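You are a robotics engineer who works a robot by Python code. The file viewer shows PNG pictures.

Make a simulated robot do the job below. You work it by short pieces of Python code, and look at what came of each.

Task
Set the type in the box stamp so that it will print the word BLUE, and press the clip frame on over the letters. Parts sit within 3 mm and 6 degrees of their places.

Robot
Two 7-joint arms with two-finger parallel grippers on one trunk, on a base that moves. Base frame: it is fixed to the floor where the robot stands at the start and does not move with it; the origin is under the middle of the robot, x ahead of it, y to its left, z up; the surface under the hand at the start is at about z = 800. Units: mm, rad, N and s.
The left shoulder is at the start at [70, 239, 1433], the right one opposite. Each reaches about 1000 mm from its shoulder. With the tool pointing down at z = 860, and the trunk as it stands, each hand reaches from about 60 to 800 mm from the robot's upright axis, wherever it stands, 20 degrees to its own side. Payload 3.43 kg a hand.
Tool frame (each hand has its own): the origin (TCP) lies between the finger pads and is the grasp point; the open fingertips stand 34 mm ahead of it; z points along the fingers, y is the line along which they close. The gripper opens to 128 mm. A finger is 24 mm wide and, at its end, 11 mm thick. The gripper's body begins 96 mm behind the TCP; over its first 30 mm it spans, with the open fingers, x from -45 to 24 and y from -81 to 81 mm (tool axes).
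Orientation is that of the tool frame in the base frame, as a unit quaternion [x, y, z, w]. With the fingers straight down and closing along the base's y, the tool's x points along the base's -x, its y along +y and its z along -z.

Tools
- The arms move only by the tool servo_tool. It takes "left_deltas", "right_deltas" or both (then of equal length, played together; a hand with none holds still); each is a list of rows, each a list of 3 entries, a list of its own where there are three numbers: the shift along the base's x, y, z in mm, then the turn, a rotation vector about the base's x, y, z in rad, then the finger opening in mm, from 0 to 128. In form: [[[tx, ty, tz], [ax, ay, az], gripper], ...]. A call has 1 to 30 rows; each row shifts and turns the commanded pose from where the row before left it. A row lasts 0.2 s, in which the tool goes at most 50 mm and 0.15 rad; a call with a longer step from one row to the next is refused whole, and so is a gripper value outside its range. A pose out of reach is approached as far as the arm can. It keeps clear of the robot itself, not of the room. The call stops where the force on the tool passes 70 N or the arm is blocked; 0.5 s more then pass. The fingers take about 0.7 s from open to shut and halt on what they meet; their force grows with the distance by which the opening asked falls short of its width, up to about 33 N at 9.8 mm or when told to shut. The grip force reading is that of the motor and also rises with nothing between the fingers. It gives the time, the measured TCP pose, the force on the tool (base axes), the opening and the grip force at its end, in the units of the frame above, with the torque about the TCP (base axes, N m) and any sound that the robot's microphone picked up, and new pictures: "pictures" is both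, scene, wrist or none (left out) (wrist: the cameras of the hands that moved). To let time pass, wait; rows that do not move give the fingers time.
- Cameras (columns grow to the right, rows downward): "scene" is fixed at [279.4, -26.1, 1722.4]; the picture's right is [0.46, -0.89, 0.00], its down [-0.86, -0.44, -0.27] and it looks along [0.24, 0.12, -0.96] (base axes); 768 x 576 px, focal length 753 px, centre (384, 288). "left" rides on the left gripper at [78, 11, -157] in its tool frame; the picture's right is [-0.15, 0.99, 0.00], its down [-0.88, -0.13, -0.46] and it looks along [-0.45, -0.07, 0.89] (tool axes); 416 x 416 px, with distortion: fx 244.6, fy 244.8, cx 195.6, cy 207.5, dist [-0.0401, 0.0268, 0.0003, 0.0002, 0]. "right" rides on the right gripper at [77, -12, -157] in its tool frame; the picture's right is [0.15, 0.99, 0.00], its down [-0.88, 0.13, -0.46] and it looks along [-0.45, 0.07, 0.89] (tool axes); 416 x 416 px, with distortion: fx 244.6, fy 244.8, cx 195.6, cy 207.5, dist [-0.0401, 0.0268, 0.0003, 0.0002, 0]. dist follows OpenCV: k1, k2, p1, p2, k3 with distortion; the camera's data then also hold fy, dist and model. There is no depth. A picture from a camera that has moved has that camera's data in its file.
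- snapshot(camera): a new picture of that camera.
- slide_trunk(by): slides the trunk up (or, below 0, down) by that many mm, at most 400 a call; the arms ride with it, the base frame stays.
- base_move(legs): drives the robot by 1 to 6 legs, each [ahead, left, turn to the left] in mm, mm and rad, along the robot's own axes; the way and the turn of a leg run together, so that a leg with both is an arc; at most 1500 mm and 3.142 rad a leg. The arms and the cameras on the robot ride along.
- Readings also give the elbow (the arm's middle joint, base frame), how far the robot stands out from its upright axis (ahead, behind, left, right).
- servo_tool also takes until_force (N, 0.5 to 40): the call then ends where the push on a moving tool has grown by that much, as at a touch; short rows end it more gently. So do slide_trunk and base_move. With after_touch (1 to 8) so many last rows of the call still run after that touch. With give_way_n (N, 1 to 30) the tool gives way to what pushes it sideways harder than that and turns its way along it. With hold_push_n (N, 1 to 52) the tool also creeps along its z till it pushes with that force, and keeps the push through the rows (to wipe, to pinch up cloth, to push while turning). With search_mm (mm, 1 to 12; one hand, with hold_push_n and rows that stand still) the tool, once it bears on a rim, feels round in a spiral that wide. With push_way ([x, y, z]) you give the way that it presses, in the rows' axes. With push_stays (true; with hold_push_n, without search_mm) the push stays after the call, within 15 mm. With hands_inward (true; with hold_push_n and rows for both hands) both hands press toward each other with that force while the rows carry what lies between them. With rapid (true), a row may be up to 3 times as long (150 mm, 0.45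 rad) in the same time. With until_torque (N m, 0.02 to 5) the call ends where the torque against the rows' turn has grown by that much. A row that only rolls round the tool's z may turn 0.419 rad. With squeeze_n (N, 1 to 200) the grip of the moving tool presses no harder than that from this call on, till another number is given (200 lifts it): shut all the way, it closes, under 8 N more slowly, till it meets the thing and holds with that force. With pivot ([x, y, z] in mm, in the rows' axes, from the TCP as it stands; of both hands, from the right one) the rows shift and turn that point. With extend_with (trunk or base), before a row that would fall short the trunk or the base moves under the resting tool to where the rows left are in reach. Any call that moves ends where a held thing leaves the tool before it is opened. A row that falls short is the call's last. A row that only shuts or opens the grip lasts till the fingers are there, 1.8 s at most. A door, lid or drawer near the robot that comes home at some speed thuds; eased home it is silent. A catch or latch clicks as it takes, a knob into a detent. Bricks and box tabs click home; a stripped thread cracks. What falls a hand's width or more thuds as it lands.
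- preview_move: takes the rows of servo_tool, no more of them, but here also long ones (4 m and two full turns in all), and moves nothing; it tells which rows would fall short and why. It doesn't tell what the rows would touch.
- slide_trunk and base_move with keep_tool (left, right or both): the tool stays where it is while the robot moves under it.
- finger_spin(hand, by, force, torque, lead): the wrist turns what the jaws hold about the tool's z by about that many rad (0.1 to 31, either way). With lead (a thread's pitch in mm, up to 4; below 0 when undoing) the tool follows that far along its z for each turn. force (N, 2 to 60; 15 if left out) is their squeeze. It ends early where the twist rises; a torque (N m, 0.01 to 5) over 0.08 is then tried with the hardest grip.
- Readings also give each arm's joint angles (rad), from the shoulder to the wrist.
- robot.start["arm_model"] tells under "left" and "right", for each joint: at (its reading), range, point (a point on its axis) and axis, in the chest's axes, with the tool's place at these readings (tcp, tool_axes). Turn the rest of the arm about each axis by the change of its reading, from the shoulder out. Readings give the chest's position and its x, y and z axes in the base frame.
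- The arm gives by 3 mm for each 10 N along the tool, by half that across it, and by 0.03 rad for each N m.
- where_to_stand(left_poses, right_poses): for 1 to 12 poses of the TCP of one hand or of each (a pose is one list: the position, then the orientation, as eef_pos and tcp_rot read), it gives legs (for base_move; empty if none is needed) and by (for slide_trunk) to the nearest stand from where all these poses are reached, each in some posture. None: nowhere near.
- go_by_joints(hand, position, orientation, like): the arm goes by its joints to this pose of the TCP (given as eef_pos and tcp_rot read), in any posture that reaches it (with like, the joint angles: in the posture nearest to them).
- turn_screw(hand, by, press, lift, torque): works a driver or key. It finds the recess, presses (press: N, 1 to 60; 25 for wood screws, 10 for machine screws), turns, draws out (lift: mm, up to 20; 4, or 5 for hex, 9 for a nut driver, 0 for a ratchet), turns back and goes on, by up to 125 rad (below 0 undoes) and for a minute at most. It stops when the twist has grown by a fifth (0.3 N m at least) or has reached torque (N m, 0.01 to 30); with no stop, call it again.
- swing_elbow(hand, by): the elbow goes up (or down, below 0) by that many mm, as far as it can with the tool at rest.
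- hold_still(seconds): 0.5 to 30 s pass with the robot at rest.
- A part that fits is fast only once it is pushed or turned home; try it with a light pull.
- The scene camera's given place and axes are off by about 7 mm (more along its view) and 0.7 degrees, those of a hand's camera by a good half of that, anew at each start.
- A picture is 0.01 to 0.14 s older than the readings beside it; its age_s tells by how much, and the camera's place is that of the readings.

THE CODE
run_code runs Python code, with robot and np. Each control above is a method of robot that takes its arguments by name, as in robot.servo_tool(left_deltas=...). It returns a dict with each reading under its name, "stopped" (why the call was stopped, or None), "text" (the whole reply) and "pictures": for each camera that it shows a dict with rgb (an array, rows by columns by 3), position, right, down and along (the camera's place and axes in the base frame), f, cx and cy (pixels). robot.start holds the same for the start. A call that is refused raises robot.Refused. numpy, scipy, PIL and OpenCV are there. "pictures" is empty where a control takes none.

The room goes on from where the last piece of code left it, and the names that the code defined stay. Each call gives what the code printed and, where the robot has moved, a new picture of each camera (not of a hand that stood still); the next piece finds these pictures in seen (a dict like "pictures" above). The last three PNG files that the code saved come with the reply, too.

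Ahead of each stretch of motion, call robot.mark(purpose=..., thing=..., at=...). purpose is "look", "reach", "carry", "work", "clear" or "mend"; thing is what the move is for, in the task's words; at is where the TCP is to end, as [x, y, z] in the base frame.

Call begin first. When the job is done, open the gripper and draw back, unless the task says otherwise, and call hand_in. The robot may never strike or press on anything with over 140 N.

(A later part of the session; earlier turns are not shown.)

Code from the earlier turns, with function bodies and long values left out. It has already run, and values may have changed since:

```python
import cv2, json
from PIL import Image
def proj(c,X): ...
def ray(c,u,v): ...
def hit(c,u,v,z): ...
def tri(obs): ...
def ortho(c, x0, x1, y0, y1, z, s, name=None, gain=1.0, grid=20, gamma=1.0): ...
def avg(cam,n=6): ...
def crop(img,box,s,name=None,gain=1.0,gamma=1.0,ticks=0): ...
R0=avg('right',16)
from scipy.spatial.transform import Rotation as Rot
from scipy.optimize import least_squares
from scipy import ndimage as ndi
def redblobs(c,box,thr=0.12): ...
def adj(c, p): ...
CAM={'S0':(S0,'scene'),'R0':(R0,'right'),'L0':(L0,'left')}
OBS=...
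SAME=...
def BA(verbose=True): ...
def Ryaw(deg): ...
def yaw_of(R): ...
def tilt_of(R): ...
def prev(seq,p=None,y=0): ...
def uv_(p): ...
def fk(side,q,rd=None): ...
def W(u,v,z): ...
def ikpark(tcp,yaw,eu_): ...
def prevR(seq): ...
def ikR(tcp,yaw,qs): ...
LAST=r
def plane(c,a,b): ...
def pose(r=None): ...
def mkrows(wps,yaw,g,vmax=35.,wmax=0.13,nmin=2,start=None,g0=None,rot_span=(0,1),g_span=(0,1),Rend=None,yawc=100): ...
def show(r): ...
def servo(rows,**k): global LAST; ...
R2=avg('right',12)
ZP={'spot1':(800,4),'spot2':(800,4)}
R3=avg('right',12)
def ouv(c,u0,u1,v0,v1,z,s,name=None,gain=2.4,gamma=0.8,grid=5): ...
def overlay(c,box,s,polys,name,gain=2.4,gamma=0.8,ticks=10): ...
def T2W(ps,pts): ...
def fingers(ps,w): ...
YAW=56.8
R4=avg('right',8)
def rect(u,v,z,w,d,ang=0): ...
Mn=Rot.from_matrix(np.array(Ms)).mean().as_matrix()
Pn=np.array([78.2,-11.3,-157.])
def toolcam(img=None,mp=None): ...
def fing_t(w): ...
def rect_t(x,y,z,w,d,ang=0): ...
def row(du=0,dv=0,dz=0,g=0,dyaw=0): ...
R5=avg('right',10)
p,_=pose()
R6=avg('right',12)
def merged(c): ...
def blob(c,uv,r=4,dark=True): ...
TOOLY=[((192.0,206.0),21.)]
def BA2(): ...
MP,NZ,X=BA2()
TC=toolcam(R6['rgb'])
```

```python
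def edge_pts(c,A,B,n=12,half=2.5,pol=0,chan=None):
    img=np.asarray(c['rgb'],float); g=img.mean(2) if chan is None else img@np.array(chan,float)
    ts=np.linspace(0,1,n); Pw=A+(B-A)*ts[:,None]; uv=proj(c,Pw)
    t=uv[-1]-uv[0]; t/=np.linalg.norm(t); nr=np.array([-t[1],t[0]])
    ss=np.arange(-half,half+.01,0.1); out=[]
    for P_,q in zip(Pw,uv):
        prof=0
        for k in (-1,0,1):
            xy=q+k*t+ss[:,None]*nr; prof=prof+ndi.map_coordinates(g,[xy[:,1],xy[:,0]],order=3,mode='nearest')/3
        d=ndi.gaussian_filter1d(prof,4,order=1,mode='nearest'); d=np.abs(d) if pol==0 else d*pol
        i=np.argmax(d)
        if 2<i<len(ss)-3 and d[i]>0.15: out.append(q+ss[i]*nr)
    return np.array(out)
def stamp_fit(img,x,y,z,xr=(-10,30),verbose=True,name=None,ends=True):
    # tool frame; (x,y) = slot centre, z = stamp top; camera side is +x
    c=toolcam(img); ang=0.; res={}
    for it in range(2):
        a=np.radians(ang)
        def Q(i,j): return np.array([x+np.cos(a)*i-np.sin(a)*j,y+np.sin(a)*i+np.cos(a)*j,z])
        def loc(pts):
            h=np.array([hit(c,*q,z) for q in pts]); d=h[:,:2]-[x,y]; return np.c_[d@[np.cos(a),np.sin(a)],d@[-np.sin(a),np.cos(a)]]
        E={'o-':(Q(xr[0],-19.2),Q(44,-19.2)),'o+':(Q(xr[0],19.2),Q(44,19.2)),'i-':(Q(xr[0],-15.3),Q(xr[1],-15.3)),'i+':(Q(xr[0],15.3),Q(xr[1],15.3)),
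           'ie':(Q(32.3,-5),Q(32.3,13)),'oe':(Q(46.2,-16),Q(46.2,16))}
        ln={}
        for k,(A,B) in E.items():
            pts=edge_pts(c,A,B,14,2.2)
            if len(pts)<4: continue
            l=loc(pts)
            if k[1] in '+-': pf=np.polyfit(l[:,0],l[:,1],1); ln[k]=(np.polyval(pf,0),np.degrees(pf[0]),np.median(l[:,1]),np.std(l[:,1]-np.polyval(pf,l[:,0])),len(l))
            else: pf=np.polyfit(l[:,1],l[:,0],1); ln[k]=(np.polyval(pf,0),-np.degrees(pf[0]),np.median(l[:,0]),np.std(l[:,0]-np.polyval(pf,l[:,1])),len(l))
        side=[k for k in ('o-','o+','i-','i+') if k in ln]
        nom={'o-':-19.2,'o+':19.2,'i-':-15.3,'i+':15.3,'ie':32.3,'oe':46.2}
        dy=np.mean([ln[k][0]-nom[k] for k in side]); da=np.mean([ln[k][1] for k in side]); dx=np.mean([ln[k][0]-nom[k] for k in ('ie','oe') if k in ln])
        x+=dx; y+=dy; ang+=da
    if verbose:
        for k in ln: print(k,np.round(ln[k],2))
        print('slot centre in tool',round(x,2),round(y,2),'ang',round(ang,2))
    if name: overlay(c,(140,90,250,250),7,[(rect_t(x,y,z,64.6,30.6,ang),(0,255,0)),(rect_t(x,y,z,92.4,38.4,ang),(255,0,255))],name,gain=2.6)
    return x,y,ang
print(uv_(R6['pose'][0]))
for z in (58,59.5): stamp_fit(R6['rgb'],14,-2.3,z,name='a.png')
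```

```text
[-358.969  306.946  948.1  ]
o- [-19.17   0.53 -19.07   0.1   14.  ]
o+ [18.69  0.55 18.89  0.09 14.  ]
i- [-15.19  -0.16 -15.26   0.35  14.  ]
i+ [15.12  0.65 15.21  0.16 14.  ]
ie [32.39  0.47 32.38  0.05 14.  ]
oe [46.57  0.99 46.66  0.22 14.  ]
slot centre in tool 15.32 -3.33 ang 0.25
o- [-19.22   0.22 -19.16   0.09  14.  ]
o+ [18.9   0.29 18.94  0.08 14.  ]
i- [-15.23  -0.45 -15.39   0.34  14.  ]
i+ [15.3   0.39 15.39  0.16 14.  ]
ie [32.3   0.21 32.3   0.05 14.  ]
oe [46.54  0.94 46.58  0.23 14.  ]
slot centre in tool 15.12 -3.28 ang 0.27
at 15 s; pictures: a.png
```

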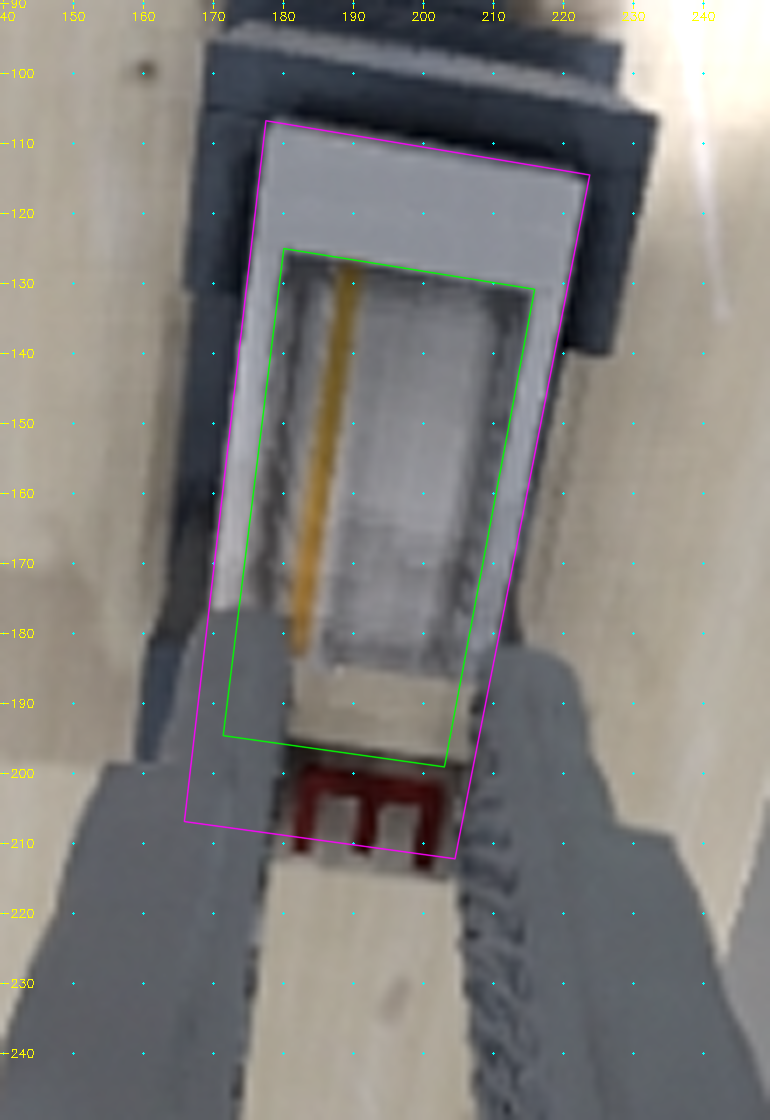

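```python
r=servo([row(0.8,2.2,-4,10),row(0.5,1.2,-4,10)])
R7=avg('right',12); R7['pose']=pose()
stamp_fit(R7['rgb'],14,0,51.5,name='a.png')
```

```text
t 15.9 stop None p [455.1 130.  940.3] uvz [-357.98  309.63  940.3 ] yaw 56.46 tilt [-0.101 -0.054] F [0.3, 0.5, -0.5] M [-0.02, -0.02, 0.01] w 21.2 gf 33.1
  elbows R [ -88.  497. 1263.] L [-403.  326. 1414.] q [1.175, -0.024, -1.808, 1.581, 1.159, -1.368, 0.71] chest [7.0, 0.9, 1431.7]
  | right joints allow a turn about the tool's z of: [2.967, -3.665]
right noise 3.6456980103983
o- [-19.04  -0.04 -19.04   0.09  14.  ]
o+ [19.07 -0.26 18.9   0.48 14.  ]
i- [-15.09  -0.65 -15.22   0.22  14.  ]
i+ [15.46 -0.01 15.47  0.17 14.  ]
ie [32.17  0.22 32.14  0.1  14.  ]
oe [46.27  0.54 46.46  0.45 14.  ]
slot centre in tool 14.6 0.71 ang -0.33
at 16 s; pictures: scene, right, a.png
```

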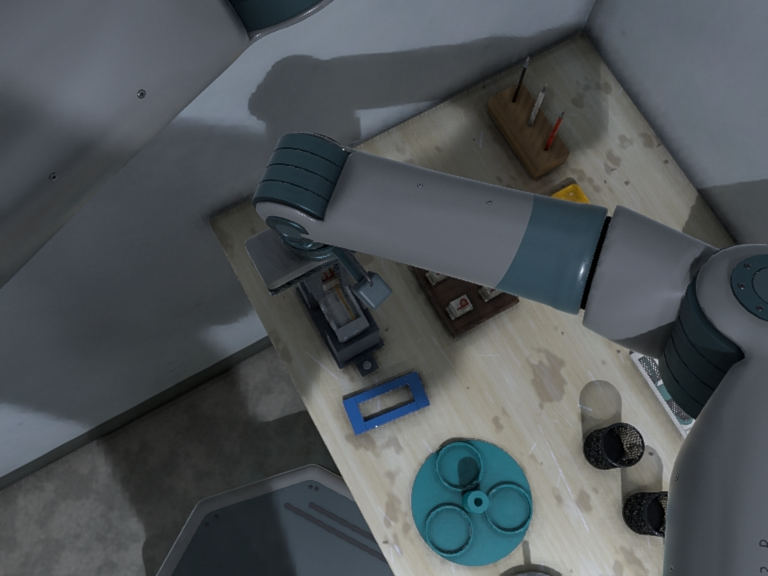

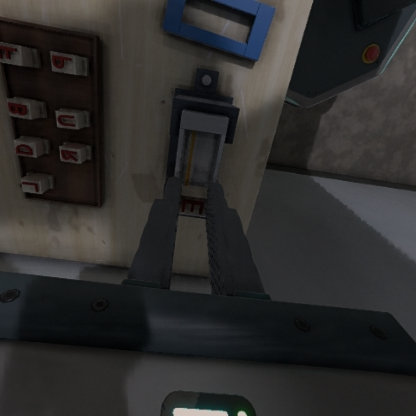

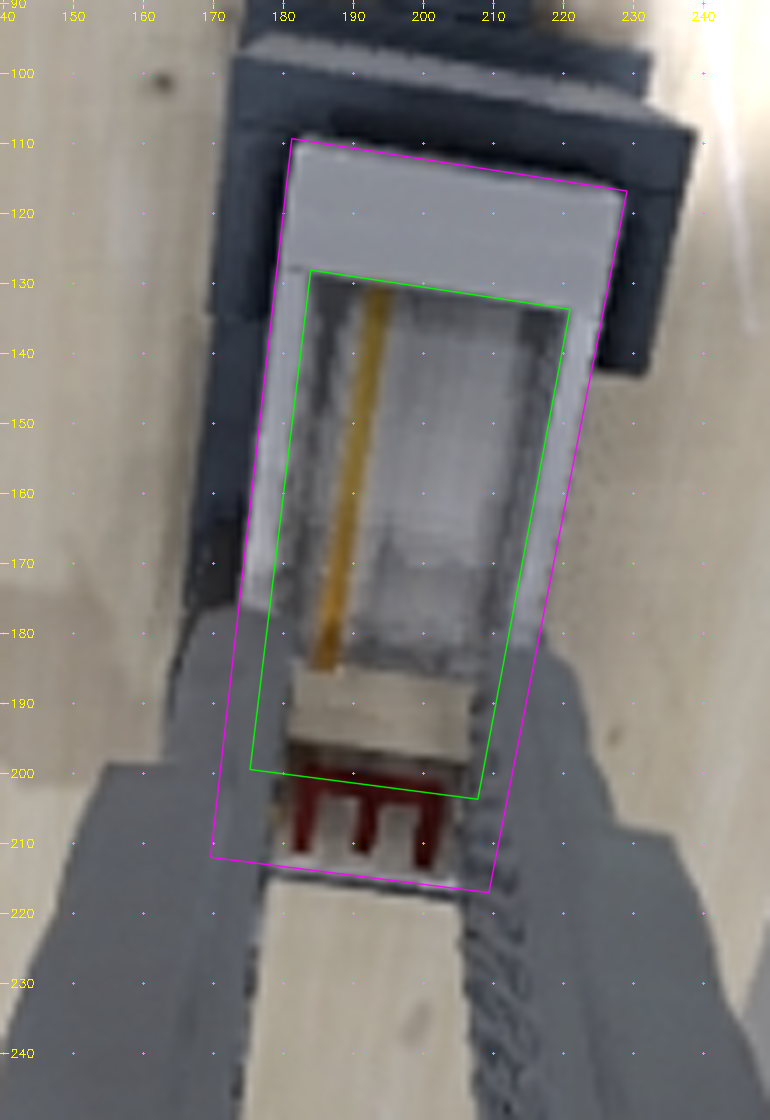

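```python
r=servo([row(0.3,-0.7,-1,10,0.2)]+[row(0,0,-2,10)]*7,until_force=5)
R8=avg('right',12); R8['pose']=pose()
zt=pose()[0][2]-888.6
stamp_fit(R8['rgb'],14.3,0,zt,name='a.png')
```

```text
t 17.9 stop stopped in row 8 (right hand): the force on the tool changed by as much as was asked; the commanded pose now lies on the row's line, as far along as the tool got p [455.7 131.3 932.3] uvz [-359.39  309.42  932.3 ] yaw 56.97 tilt [-0.046 -0.155] F [1.4, 0.5, -0.4] M [0.03, -0.06, -0.01] w 21.2 gf 33.1
  elbows R [ -89.  491. 1256.] L [-403.  326. 1414.] q [1.161, -0.028, -1.815, 1.569, 1.148, -1.36, 0.7] chest [7.0, 0.8, 1431.6]
  | right joints allow a turn about the tool's z of: [2.967, -3.665]
  | stopped in row 8 (right hand): the force on the tool changed by as much as was asked; the commanded pose now lies on the row's line, as far along as the tool got
right noise 2.587189809772802
o- [-19.14  -0.35 -19.2    0.1   13.  ]
o+ [18.92  0.07 18.95  0.29 13.  ]
i- [-14.32  -2.51 -14.62   0.61  13.  ]
i+ [14.7   2.11 15.38  0.42 14.  ]
ie [32.13  0.14 32.15  0.05 14.  ]
oe [46.08 -0.92 46.02  0.61 14.  ]
slot centre in tool 13.63 -0.17 ang 0.5
at 18 s; pictures: scene, right, a.png
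```

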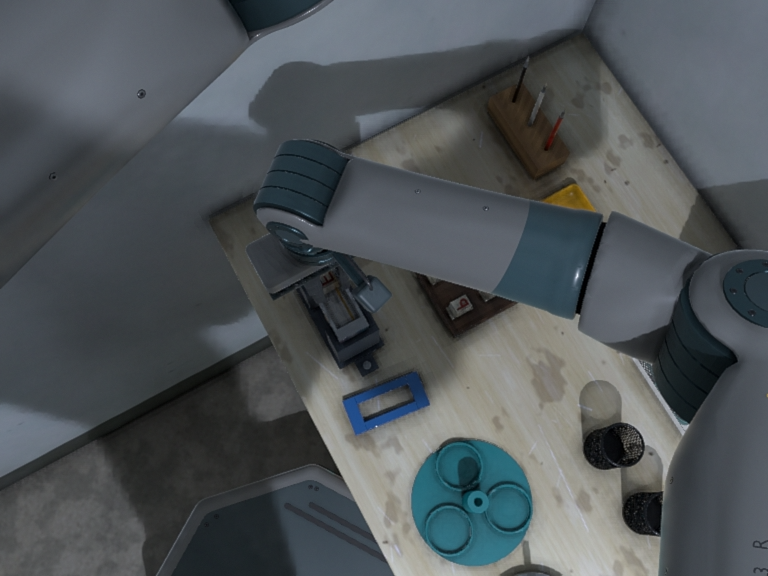

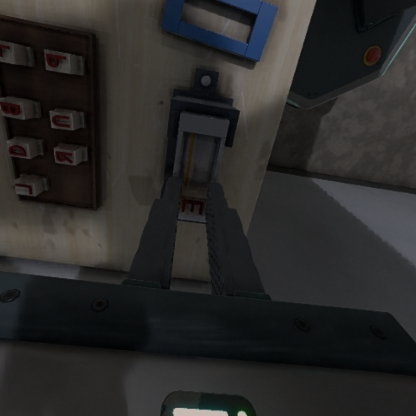

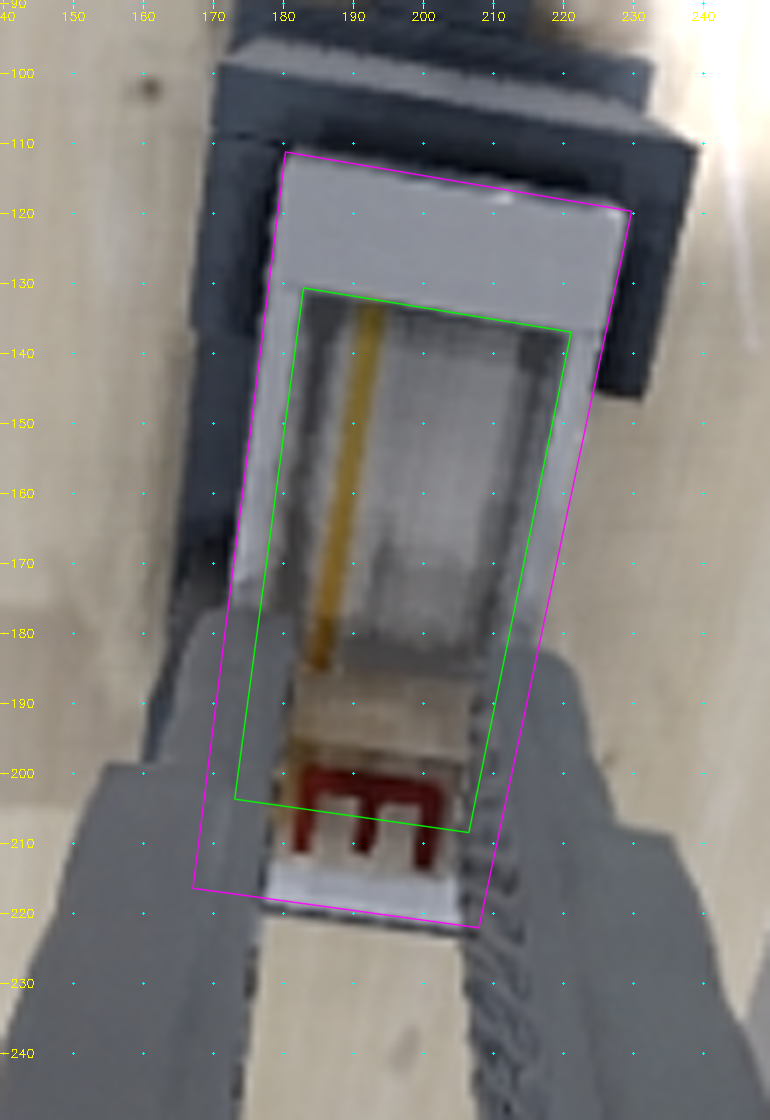

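```python
def C_(k): c,m=CAM[k]; return adj(c,MP[m]+NZ.get(k,0))
Xr,e=tri([(C_('S0'),328.5,273.0),(C_('R2'),271.6,243.5),(C_('R3'),373.9,189.5),(C_('R0'),314.5,173.4)]); print('rib end',uv_(Xr),e)
def at_x(c,u,v,x):
    d=ray(c,u,v); return c['position']+d*(x-c['position'][0])/d[0]
for x in (0,1,2): print(x,at_x(TC,195,197.3,x),at_x(TC,195,185.8,x),at_x(TC,192,214,x-16))
for z in (888.4,884,882): ouv(C_('R2'),-395,-290,285,335,z,9,{888.4:'a.png',884:'b.png',882:'c.png'}[z],gain=2.6)
```

```text
rib end [-376.347  317.105  884.486] [array([-0. ,  0.4]), array([-0.4, -0.5]), array([ 0.3, -0.1]), array([0.4, 0.3])]
0 [ 0.     1.403 23.156] [ 0.     1.441 47.419] [-16.      1.316  24.403]
1 [ 1.     1.248 20.961] [ 1.     1.285 44.923] [-15.      1.187  22.559]
2 [ 2.     1.093 18.766] [ 2.     1.129 42.428] [-14.      1.059  20.715]
at 18 s; pictures: a.png, b.png, c.png
```

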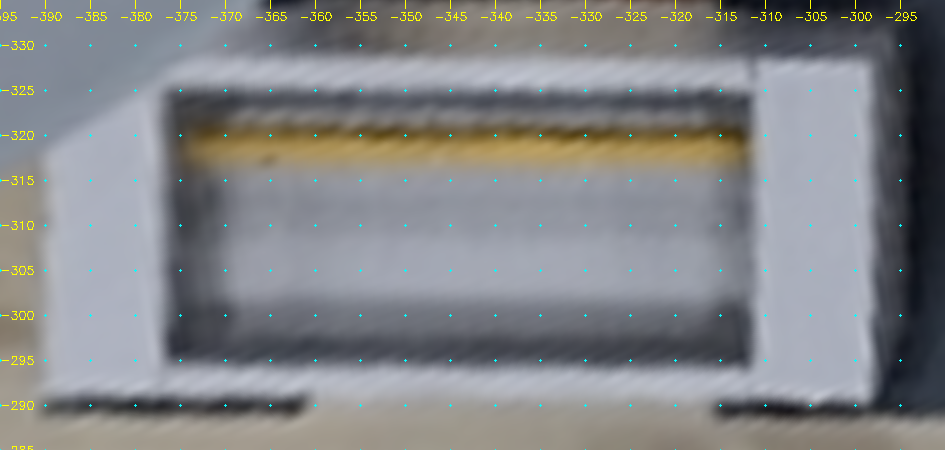

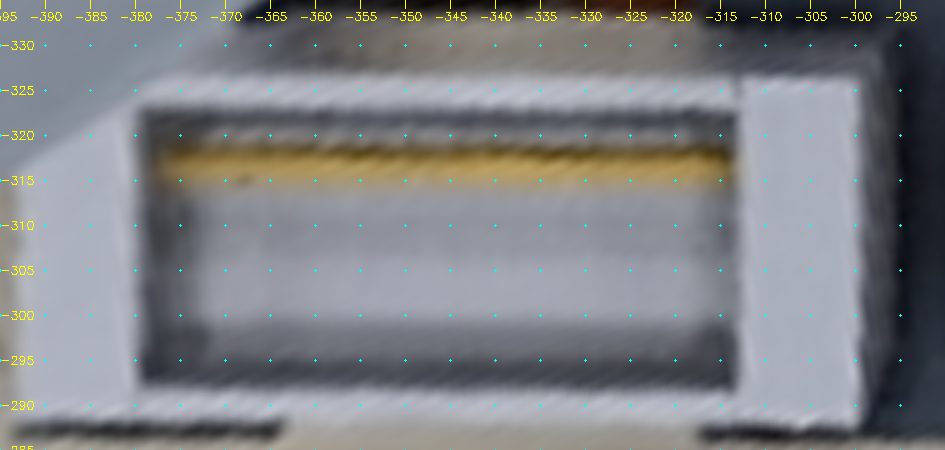

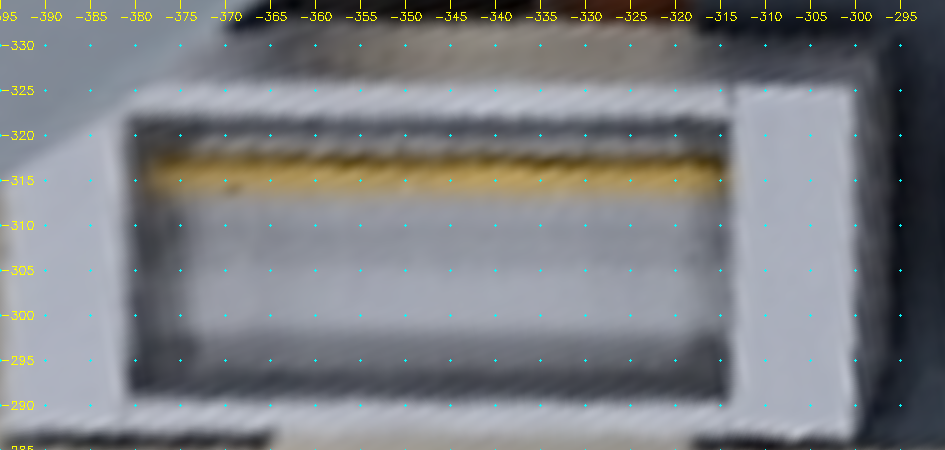

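```python
def profile(c,u0,u1,z,v0,v1):
    vs=np.arange(v0,v1,0.1); out=0
    us=np.linspace(u0,u1,25)
    for u in us:
        uv=proj(c,np.array([W(u,v,z) for v in vs]))
        out=out+np.stack([ndi.map_coordinates(np.asarray(c['rgb'],float)[...,k],[uv[:,1],uv[:,0]],order=3,mode='nearest') for k in range(3)],1)/len(us)
    return vs,out
import matplotlib; matplotlib.use('Agg'); import matplotlib.pyplot as plt
fig,ax=plt.subplots(3,1,figsize=(12,10))
for a,(k,u0,u1) in zip(ax,[('R6',-340,-320),('R2',-360,-325),('R3',-368,-360)]):
    vs,pr=profile(C_(k),u0,u1,888.4,286,336)
    for i,cc in enumerate('rgb'): a.plot(vs,pr[:,i],cc)
    a.set_title(k+str(uv_(C_(k)['position']).round(1))); a.set_xticks(range(286,336,2)); a.grid()
fig.tight_layout(); fig.savefig('a.png',dpi=85)
crop(R8['rgb'],(165,165,220,230),14,'b.png',gain=3.2,gamma=0.8,ticks=5)
crop(R2['rgb'],(115,105,195,185),12,'c.png',gain=2.8,gamma=0.8,ticks=5)
```

```text
Traceback (most recent call last):
  File "code32", line 9, in <module>
    import matplotlib; matplotlib.use('Agg'); import matplotlib.pyplot as plt
    ^^^^^^^^^^^^^^^^^
ModuleNotFoundError: No module named 'matplotlib'
at 18 s; pictures: none, as the robot has not moved
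```

```python
im=np.full((900,1100,3),255,np.uint8)
for j,(k,u0,u1) in enumerate([('R6',-340,-320),('R2',-360,-325),('R3',-368,-360)]):
    vs,pr=profile(C_(k),u0,u1,888.4,286,336)
    for v in range(286,336,2): cv2.line(im,(int((v-286)*22),j*300),(int((v-286)*22),j*300+280),(220,220,220),1); cv2.putText(im,str(v),(int((v-286)*22)-12,j*300+295),0,0.4,(0,0,0),1)
    for i,cc in enumerate([(255,0,0),(0,160,0),(0,0,255)]): cv2.polylines(im,[np.c_[(vs-286)*22,j*300+280-pr[:,i]*2.6].astype(np.int32)],False,cc,1,cv2.LINE_AA)
    cv2.putText(im,k+str(uv_(C_(k)['position']).round(1)),(10,j*300+15),0,0.5,(0,0,0),1)
Image.fromarray(im).save('a.png')
crop(R8['rgb'],(165,165,220,230),14,'b.png',gain=3.2,gamma=0.8,ticks=5)
crop(R2['rgb'],(115,105,195,185),12,'c.png',gain=2.8,gamma=0.8,ticks=5)
```

```text
at 18 s; pictures: a.png, b.png, c.png
```

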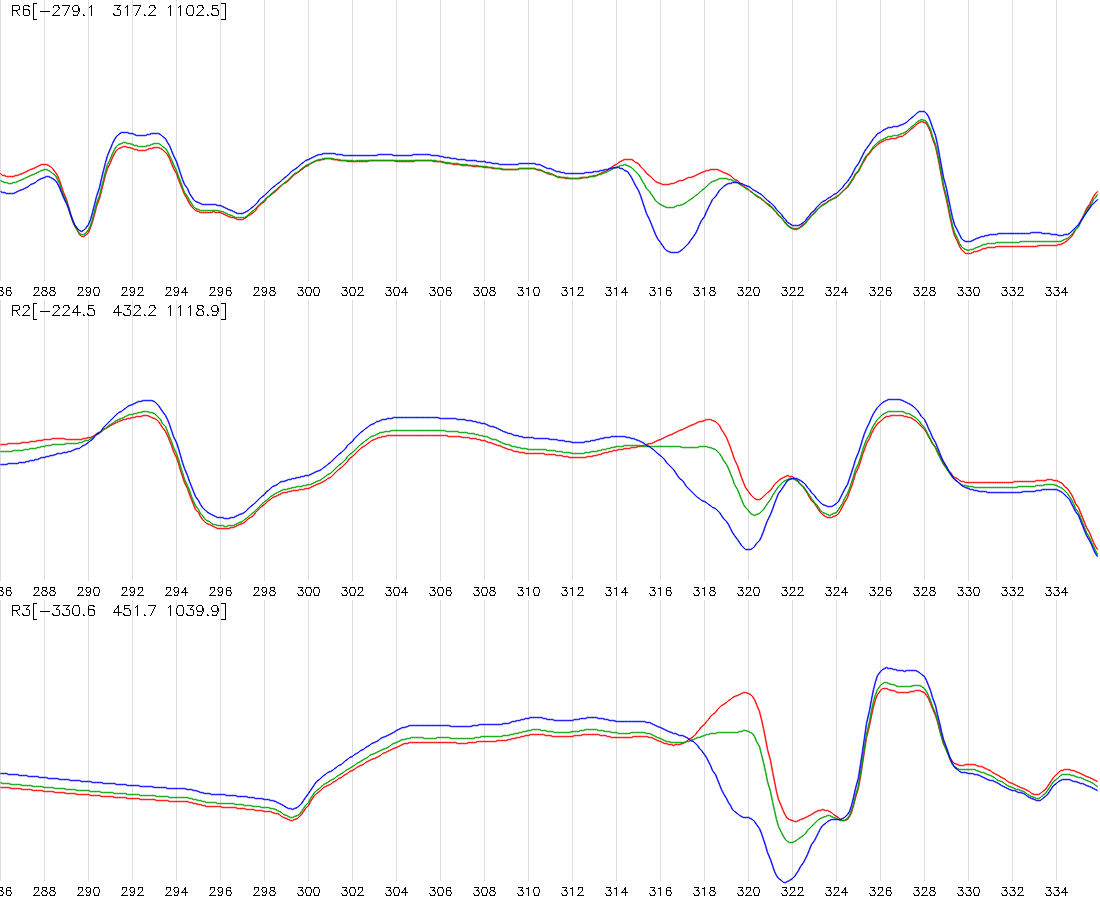

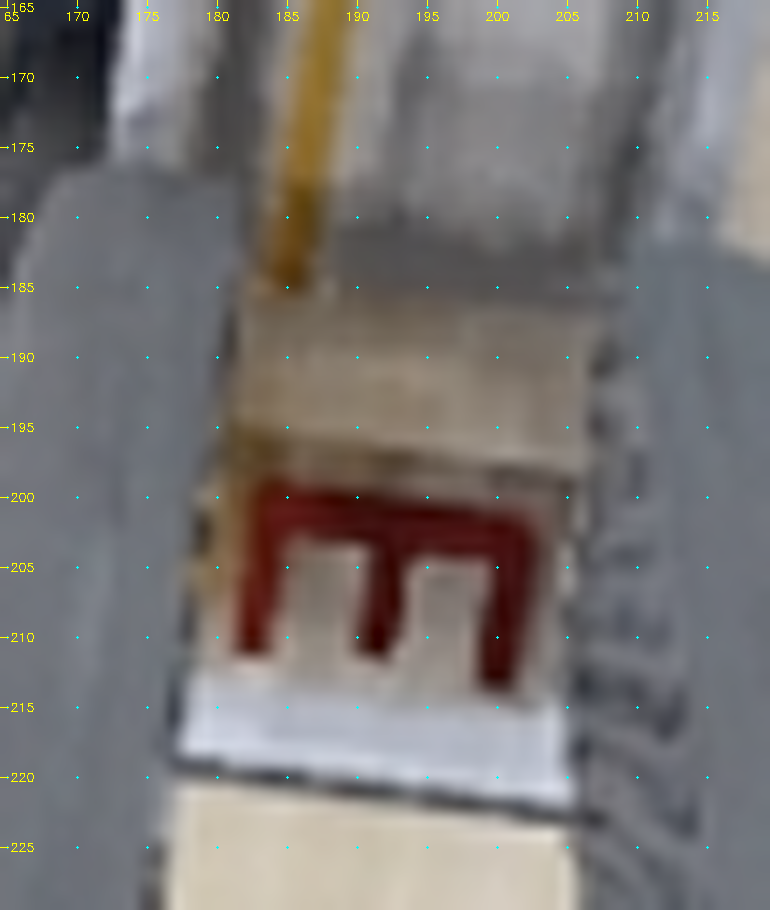

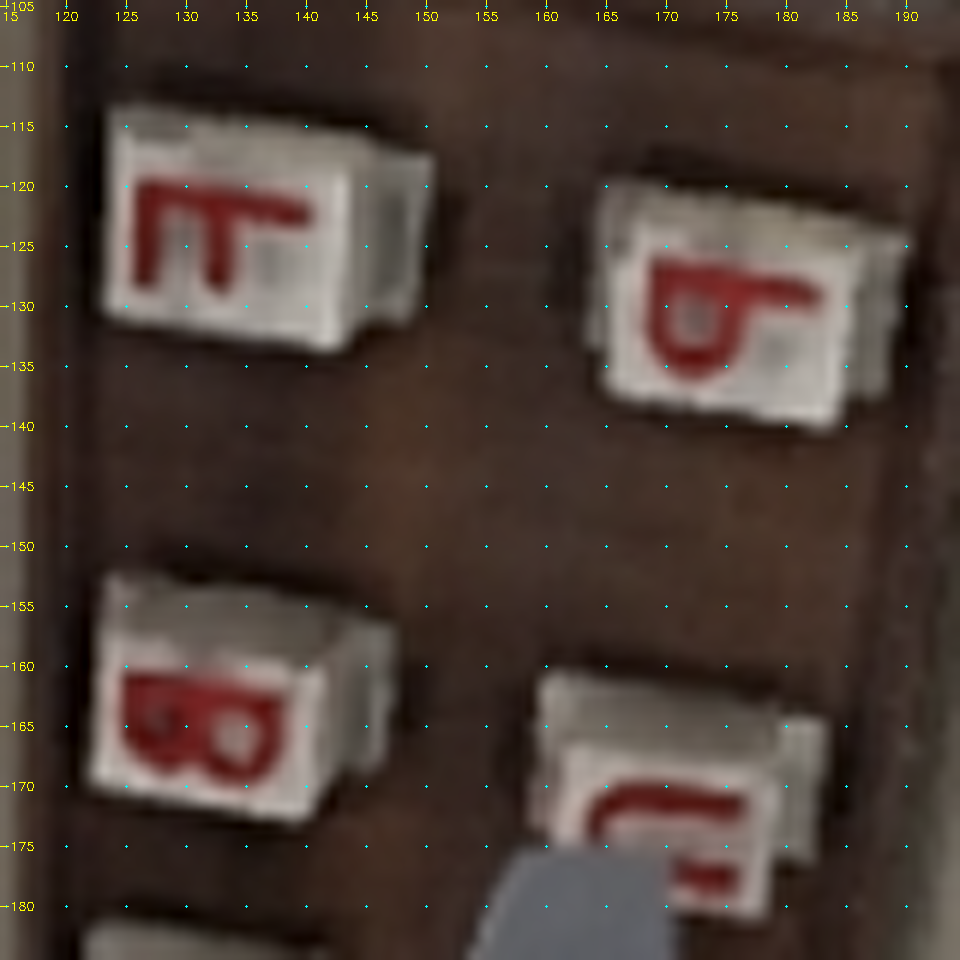

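```python
robot.mark(purpose='work',thing='letter E',at=W(-359,309.4,928).round().tolist())
r=servo([row(g=10)]*3,hold_push_n=10,search_mm=2)
R9=avg('right',12); R9['pose']=pose()
zt=pose()[0][2]-888.6
stamp_fit(R9['rgb'],13.6,0,zt,xr=(5,30),name='a.png')
```

```text
t 35.5 stop None p [455.7 130.1 927. ] uvz [-358.39  310.08  927.  ] yaw 55.79 tilt [ 0.054 -0.101] F [4.8, -0.4, 9.2] M [-0.02, -0.15, 0.06] w 21.2 gf 32.4
  elbows R [ -81.  490. 1239.] L [-403.  326. 1414.] q [1.126, -0.021, -1.784, 1.562, 1.112, -1.386, 0.703] chest [6.8, 0.5, 1431.7]
  | right joints allow a turn about the tool's z of: [2.967, -3.84]
  | the right tool went since the first touch: [-0.6, -0.6, 0.0]
right noise 1.9800349095321392
o- [-19.51   0.61 -19.2    0.11  14.  ]
o+ [18.2   1.42 18.92  0.35 14.  ]
i- [-14.01  -3.05 -15.22   0.64  14.  ]
i+ [14.89  0.82 15.14  0.13 14.  ]
ie [31.86  0.49 31.85  0.05 14.  ]
oe [46.7   0.49 46.69  0.14 14.  ]
slot centre in tool 13.66 -0.36 ang -1.54
at 36 s; pictures: scene, right, a.png
```

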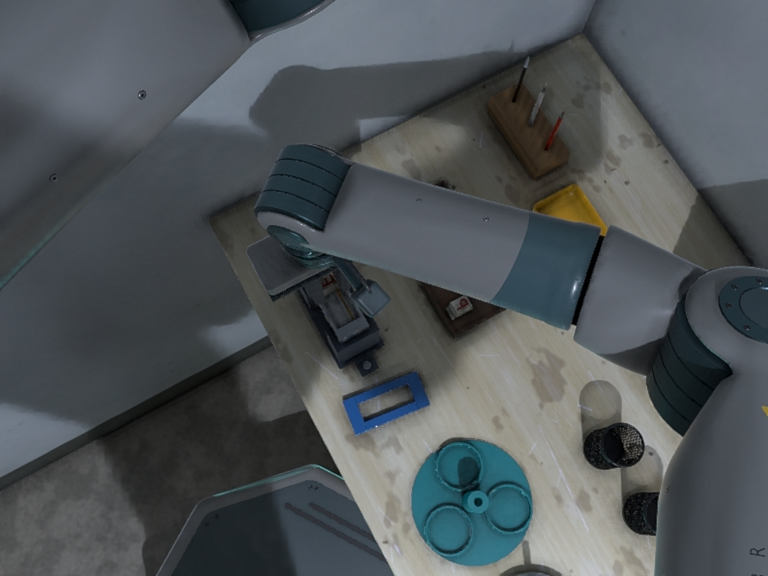

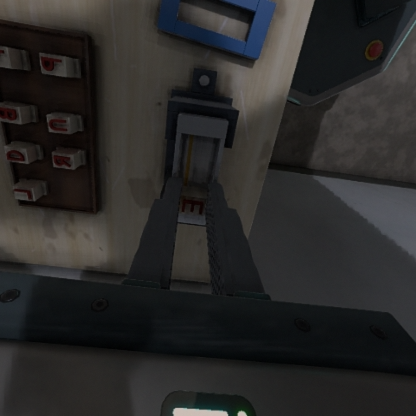

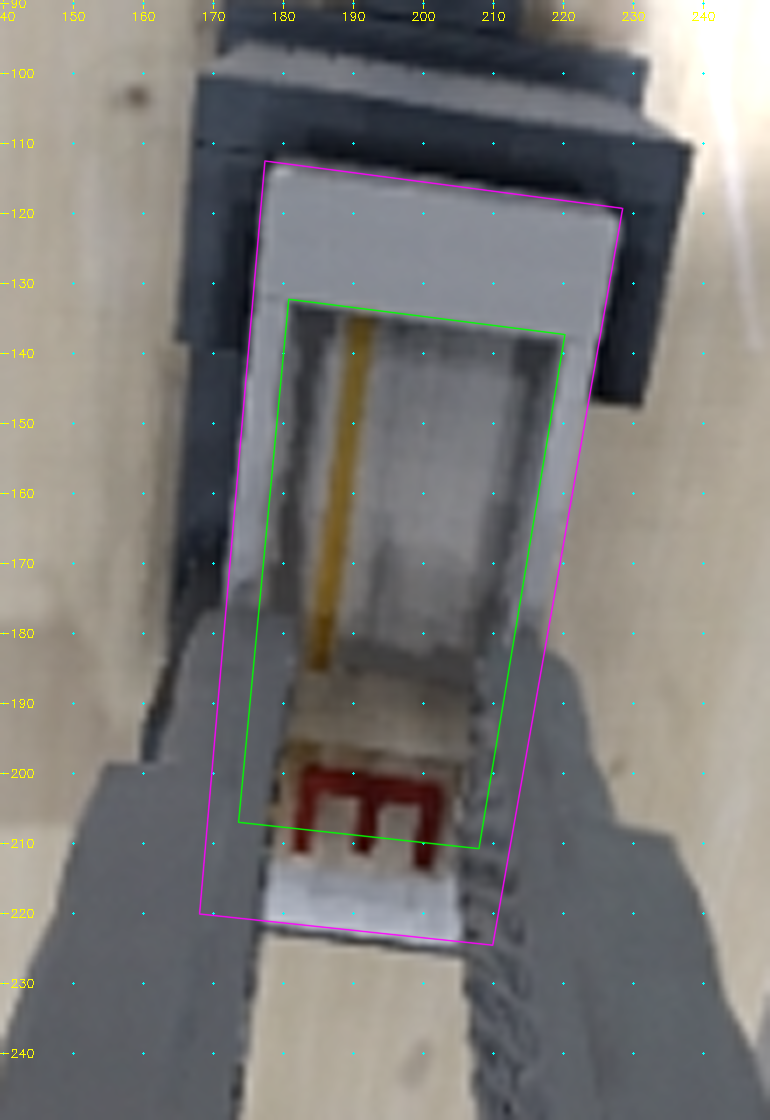

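```python
r=servo([row(-1.5,0.5,1.8,10,0.6),row(-1.5,0,0,10),row(-1.4,0,0,10),row(g=10),row(g=10)])
def Fuv(r=None): r=r or LAST; return uv_(np.array(r['right_force'])).round(1)
print('F uvz',Fuv())
R10=avg('right',12); R10['pose']=pose()
def stamp_fit(img,x,y,z,xr=(0,30),verbose=True,name=None,fixang=None):
    c=toolcam(img); ang=0. if fixang is None else fixang
    nom={'o-':-19.15,'o+':19.15,'i-':-15.3,'i+':15.3,'ie':32.3,'oe':46.4}
    for it in range(3):
        a=np.radians(ang)
        def Q(i,j): return np.array([x+np.cos(a)*i-np.sin(a)*j,y+np.sin(a)*i+np.cos(a)*j,z])
        def loc(pts):
            h=np.array([hit(c,*q,z) for q in pts]); d=h[:,:2]-[x,y]; return np.c_[d@[np.cos(a),np.sin(a)],d@[-np.sin(a),np.cos(a)]]
        E={'o-':(Q(xr[0],-19.2),Q(44,-19.2)),'o+':(Q(xr[0],19.2),Q(44,19.2)),'ie':(Q(32.3,-5),Q(32.3,13)),'oe':(Q(46.2,-16),Q(46.2,16))}
        A=[];b=[];info={}
        for k,(A_,B_) in E.items():
            pts=edge_pts(c,A_,B_,24 if k[1] in '+-' else 12,2.2)
            if len(pts)<4: continue
            l=loc(pts)
            for i,j in l:
                if k[1] in '+-': A.append([0,1,i,np.sign(j),0]); b.append(j-nom[k])
                else: A.append([1,0,-j,0,1 if k=='oe' else -1]); b.append(i-nom[k])
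            info[k]=len(l)
        A=np.array(A,float); b=np.array(b)
        s=least_squares(lambda p:np.r_[A@p-b,p[3:]*0.2],np.zeros(5),loss='cauchy',f_scale=0.15).x
        x+=s[0]; y+=s[1]; ang+=np.degrees(s[2])
    if verbose: print('slot centre in tool',round(x,2),round(y,2),'ang',round(ang,2),'width/len excess',s[3:].round(2),info)
    if name: overlay(c,(140,90,250,270),6,[(rect_t(x,y,z,64.6,30.6,ang),(0,255,0)),(rect_t(x,y,z,92.8,38.3,ang),(255,0,255))],name,gain=2.6)
    return x,y,ang
for c,x0,y0 in ((R6,15,-3.3),(R7,14.6,.7),(R8,13.6,0),(R9,13.6,0)): stamp_fit(c['rgb'],x0,y0,c['pose'][0][2]-888.6)
stamp_fit(R10['rgb'],17.3,0,pose()[0][2]-888.6,name='a.png')
```

```text
t 36.9 stop None p [455.9 131.8 927.3] uvz [-359.92  309.31  927.3 ] yaw 57.49 tilt [ 0.12  -0.457] F [1.1, -3.3, 5.2] M [-0.06, -0.05, -0.02] w 21.2 gf 33.1
  elbows R [ -86.  485. 1242.] L [-403.  326. 1414.] q [1.129, -0.03, -1.787, 1.55, 1.119, -1.388, 0.668] chest [6.8, -0.4, 1433.0]
  | right joints allow a turn about the tool's z of: [2.967, -3.665]
F uvz [2.2 2.7 5.2]
right noise 1.7862937388467306
slot centre in tool 15.07 -3.39 ang 0.46 width/len excess [-0.06  0.11] {'o-': 24, 'o+': 24, 'ie': 12, 'oe': 12}
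slot centre in tool 14.6 0.44 ang 0.16 width/len excess [-0.17  0.12] {'o-': 24, 'o+': 24, 'ie': 12, 'oe': 12}
slot centre in tool 13.8 -0.25 ang 0.38 width/len excess [-0.04  0.21] {'o-': 24, 'o+': 24, 'ie': 12, 'oe': 12}
slot centre in tool 13.57 -0.78 ang -0.7 width/len excess [-0.09  0.34] {'o-': 24, 'o+': 23, 'ie': 12, 'oe': 12}
slot centre in tool 15.71 0.01 ang 0.88 width/len excess [-0.07  0.21] {'o-': 24, 'o+': 20, 'ie': 12, 'oe': 12}
at 37 s; pictures: scene, a.png
```

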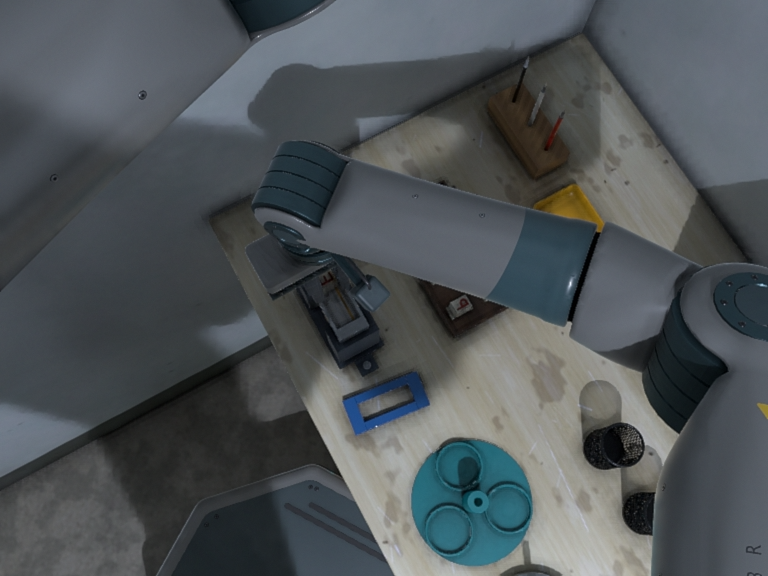

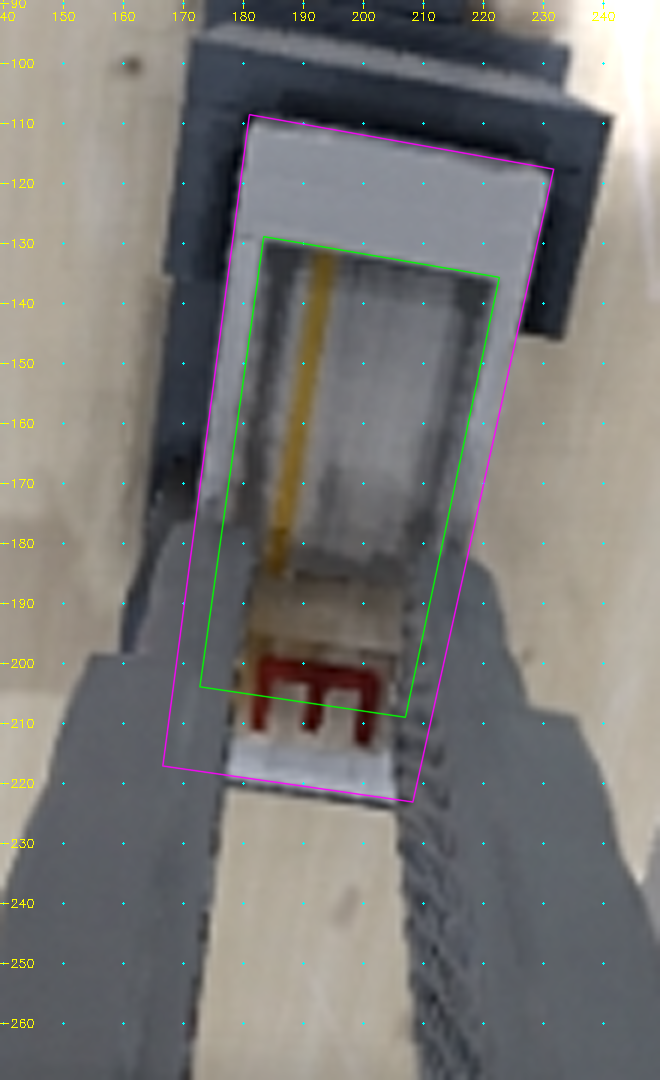

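```python
r=servo([row(-1.3,0.3,1.0,10,-0.6),row(-1.3,0,0,10),row(g=10),row(g=10)])
print('F uvz',Fuv())
R11=avg('right',12); R11['pose']=pose()
stamp_fit(R11['rgb'],17.3,0,pose()[0][2]-888.6,name='a.png')
```

```text
t 37.9 stop None p [457.6 135.4 926.5] uvz [-363.86  308.76  926.5 ] yaw 56.97 tilt [ 0.109 -0.201] F [1.6, -2.1, 2.5] M [-0.11, -0.07, -0.04] w 21.2 gf 33.0
  elbows R [ -85.  485. 1243.] L [-403.  326. 1414.] q [1.127, -0.033, -1.782, 1.539, 1.122, -1.386, 0.67] chest [6.9, -0.1, 1432.9]
  | right joints allow a turn about the tool's z of: [2.793, -3.665]
F uvz [0.9 2.5 2.5]
right noise 1.9481946456830848
slot centre in tool 18.7 -0.15 ang 0.16 width/len excess [-0.12  0.05] {'o-': 24, 'o+': 21, 'ie': 12, 'oe': 12}
at 38 s; pictures: scene, a.png
```

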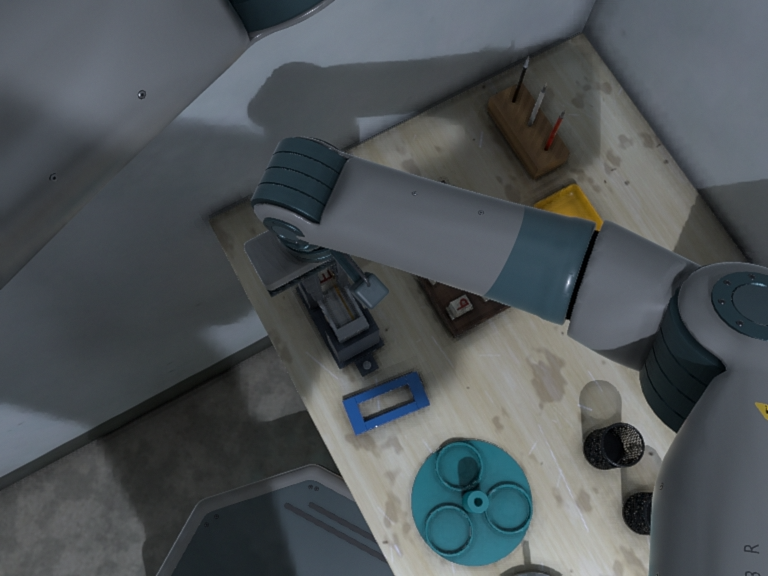

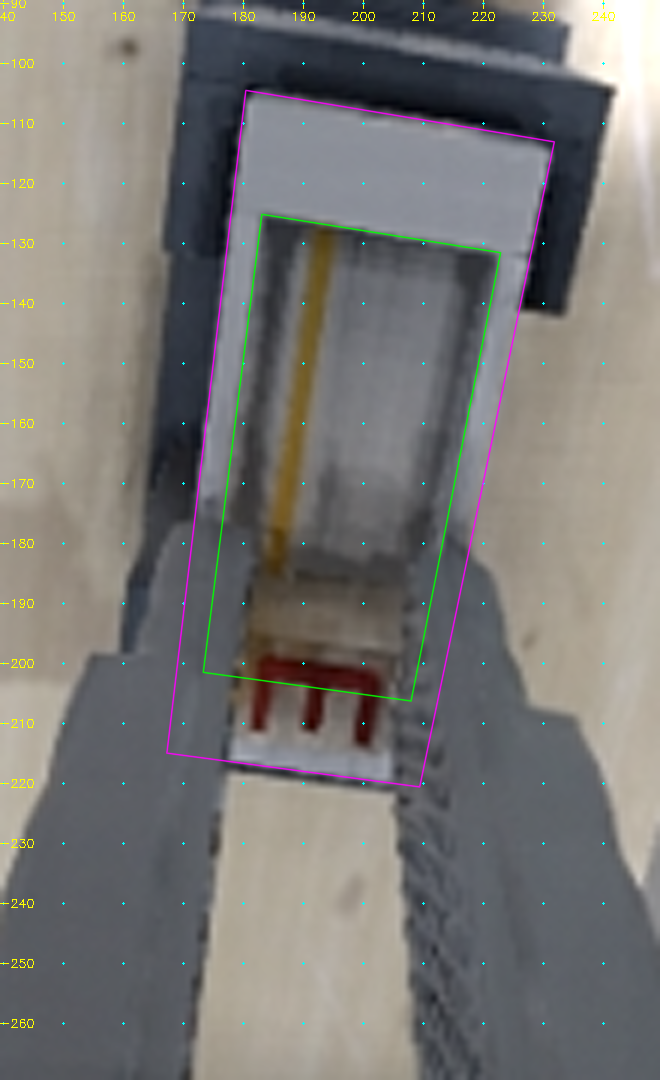

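```python
p,R=pose()
rows_clear=[row(g=31),row(g=31),row(0,0,10,32),row(0,0,18,34)]
st=(p+[0,0,28],R)
rows_go=mkrows([W(-352,345,968),W(-338,420,935),W(-335,446.3,886)],238.2,36,start=st,g0=34,wmax=0.149,rot_span=(0,0.97),yawc=140)
print(len(rows_go),robot.preview_move(right_deltas=rows_clear+rows_go)['text'])
print(max(np.linalg.norm(x[1]) for x in rows_go))
```

```text
Traceback (most recent call last):
  File "code37", line 6, in <module>
    print(len(rows_go),robot.preview_move(right_deltas=rows_clear+rows_go)['text'])
                       ~~~~~~~~~~~~~~~~~~^^^^^^^^^^^^^^^^^^^^^^^^^^^^^^^^^
Refused: the rows must be a list of 1 to 30 entries
at 38 s; pictures: none, as the robot has not moved
```

```python
robot.mark(purpose='clear',thing='letter E',at=(p+[0,0,28]).round().tolist())
r=servo(rows_clear)
R12=avg('right',10); R12['pose']=pose()
rows_go=mkrows([W(-352,345,968),W(-338,420,935),W(-335,446.3,886)],238.2,36,g0=34,wmax=0.149,yawc=140)
print(len(rows_go),robot.preview_move(right_deltas=rows_go)['text'])
stamp_fit(R12['rgb'],18.7,0,pose()[0][2]-888.6,name='a.png')
```

```text
t 39.9 stop None p [455.2 135.7 952.9] uvz [-362.8   306.59  952.9 ] yaw 56.97 tilt [ 0.009 -0.256] F [0.0, -0.7, -0.3] M [0.03, -0.04, 0.0] w 34.0 gf 0.0
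  elbows R [ -90.  490. 1254.] L [-403.  326. 1414.] q [1.159, -0.028, -1.754, 1.587, 1.15, -1.426, 0.689] chest [7.3, 0.8, 1431.0]
  | right joints allow a turn about the tool's z of: [2.793, -3.665]
right noise 1.3276476807981847
26 every row is in reach
slot centre in tool 18.77 -1.87 ang 0.57 width/len excess [-0.25 -0.14] {'o-': 24, 'o+': 24, 'ie': 12, 'oe': 12}
at 40 s; pictures: scene, right, a.png
```

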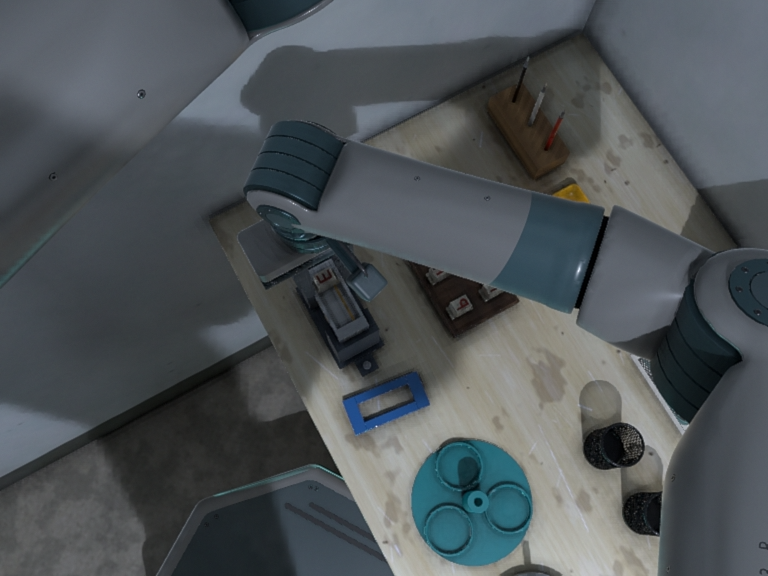

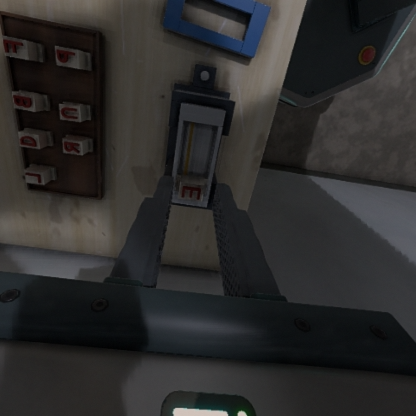

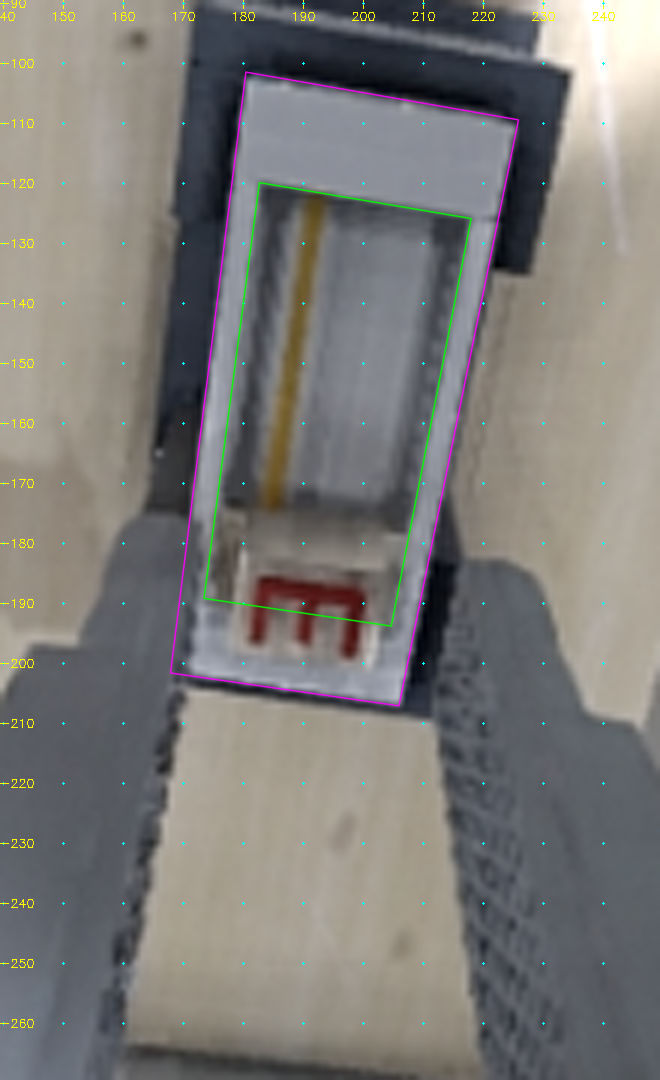

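```python
robot.mark(purpose='reach',thing='letter U',at=W(-335,446.3,853).round().tolist())
r=servo(rows_go)
R13=avg('right',12); R13['pose']=pose()
crop(R13['rgb'],(110,60,290,260),5,'a.png',gain=2.6,gamma=0.8,ticks=10)
ouv(adj(merged(R13),MP['right']),-425,-305,420,515,831.5,9,'b.png')
```

```text
t 45.8 stop None p [558.4  35.3 887. ] uvz [-335.3   447.92  887.  ] yaw -121.95 tilt [-0.256 -0.011] F [0.2, 0.4, 0.8] M [0.01, -0.02, 0.0] w 35.8 gf 0.1
  elbows R [ -61.  532. 1305.] L [-403.  326. 1414.] q [1.302, 0.073, -2.059, 1.375, 1.374, -1.033, -2.731] chest [7.5, -0.6, 1432.4]
  | right joints allow a turn about the tool's z of: [6.283, -0.175]
right noise 2.326723313927527
at 46 s; pictures: scene, right, a.png, b.png
```

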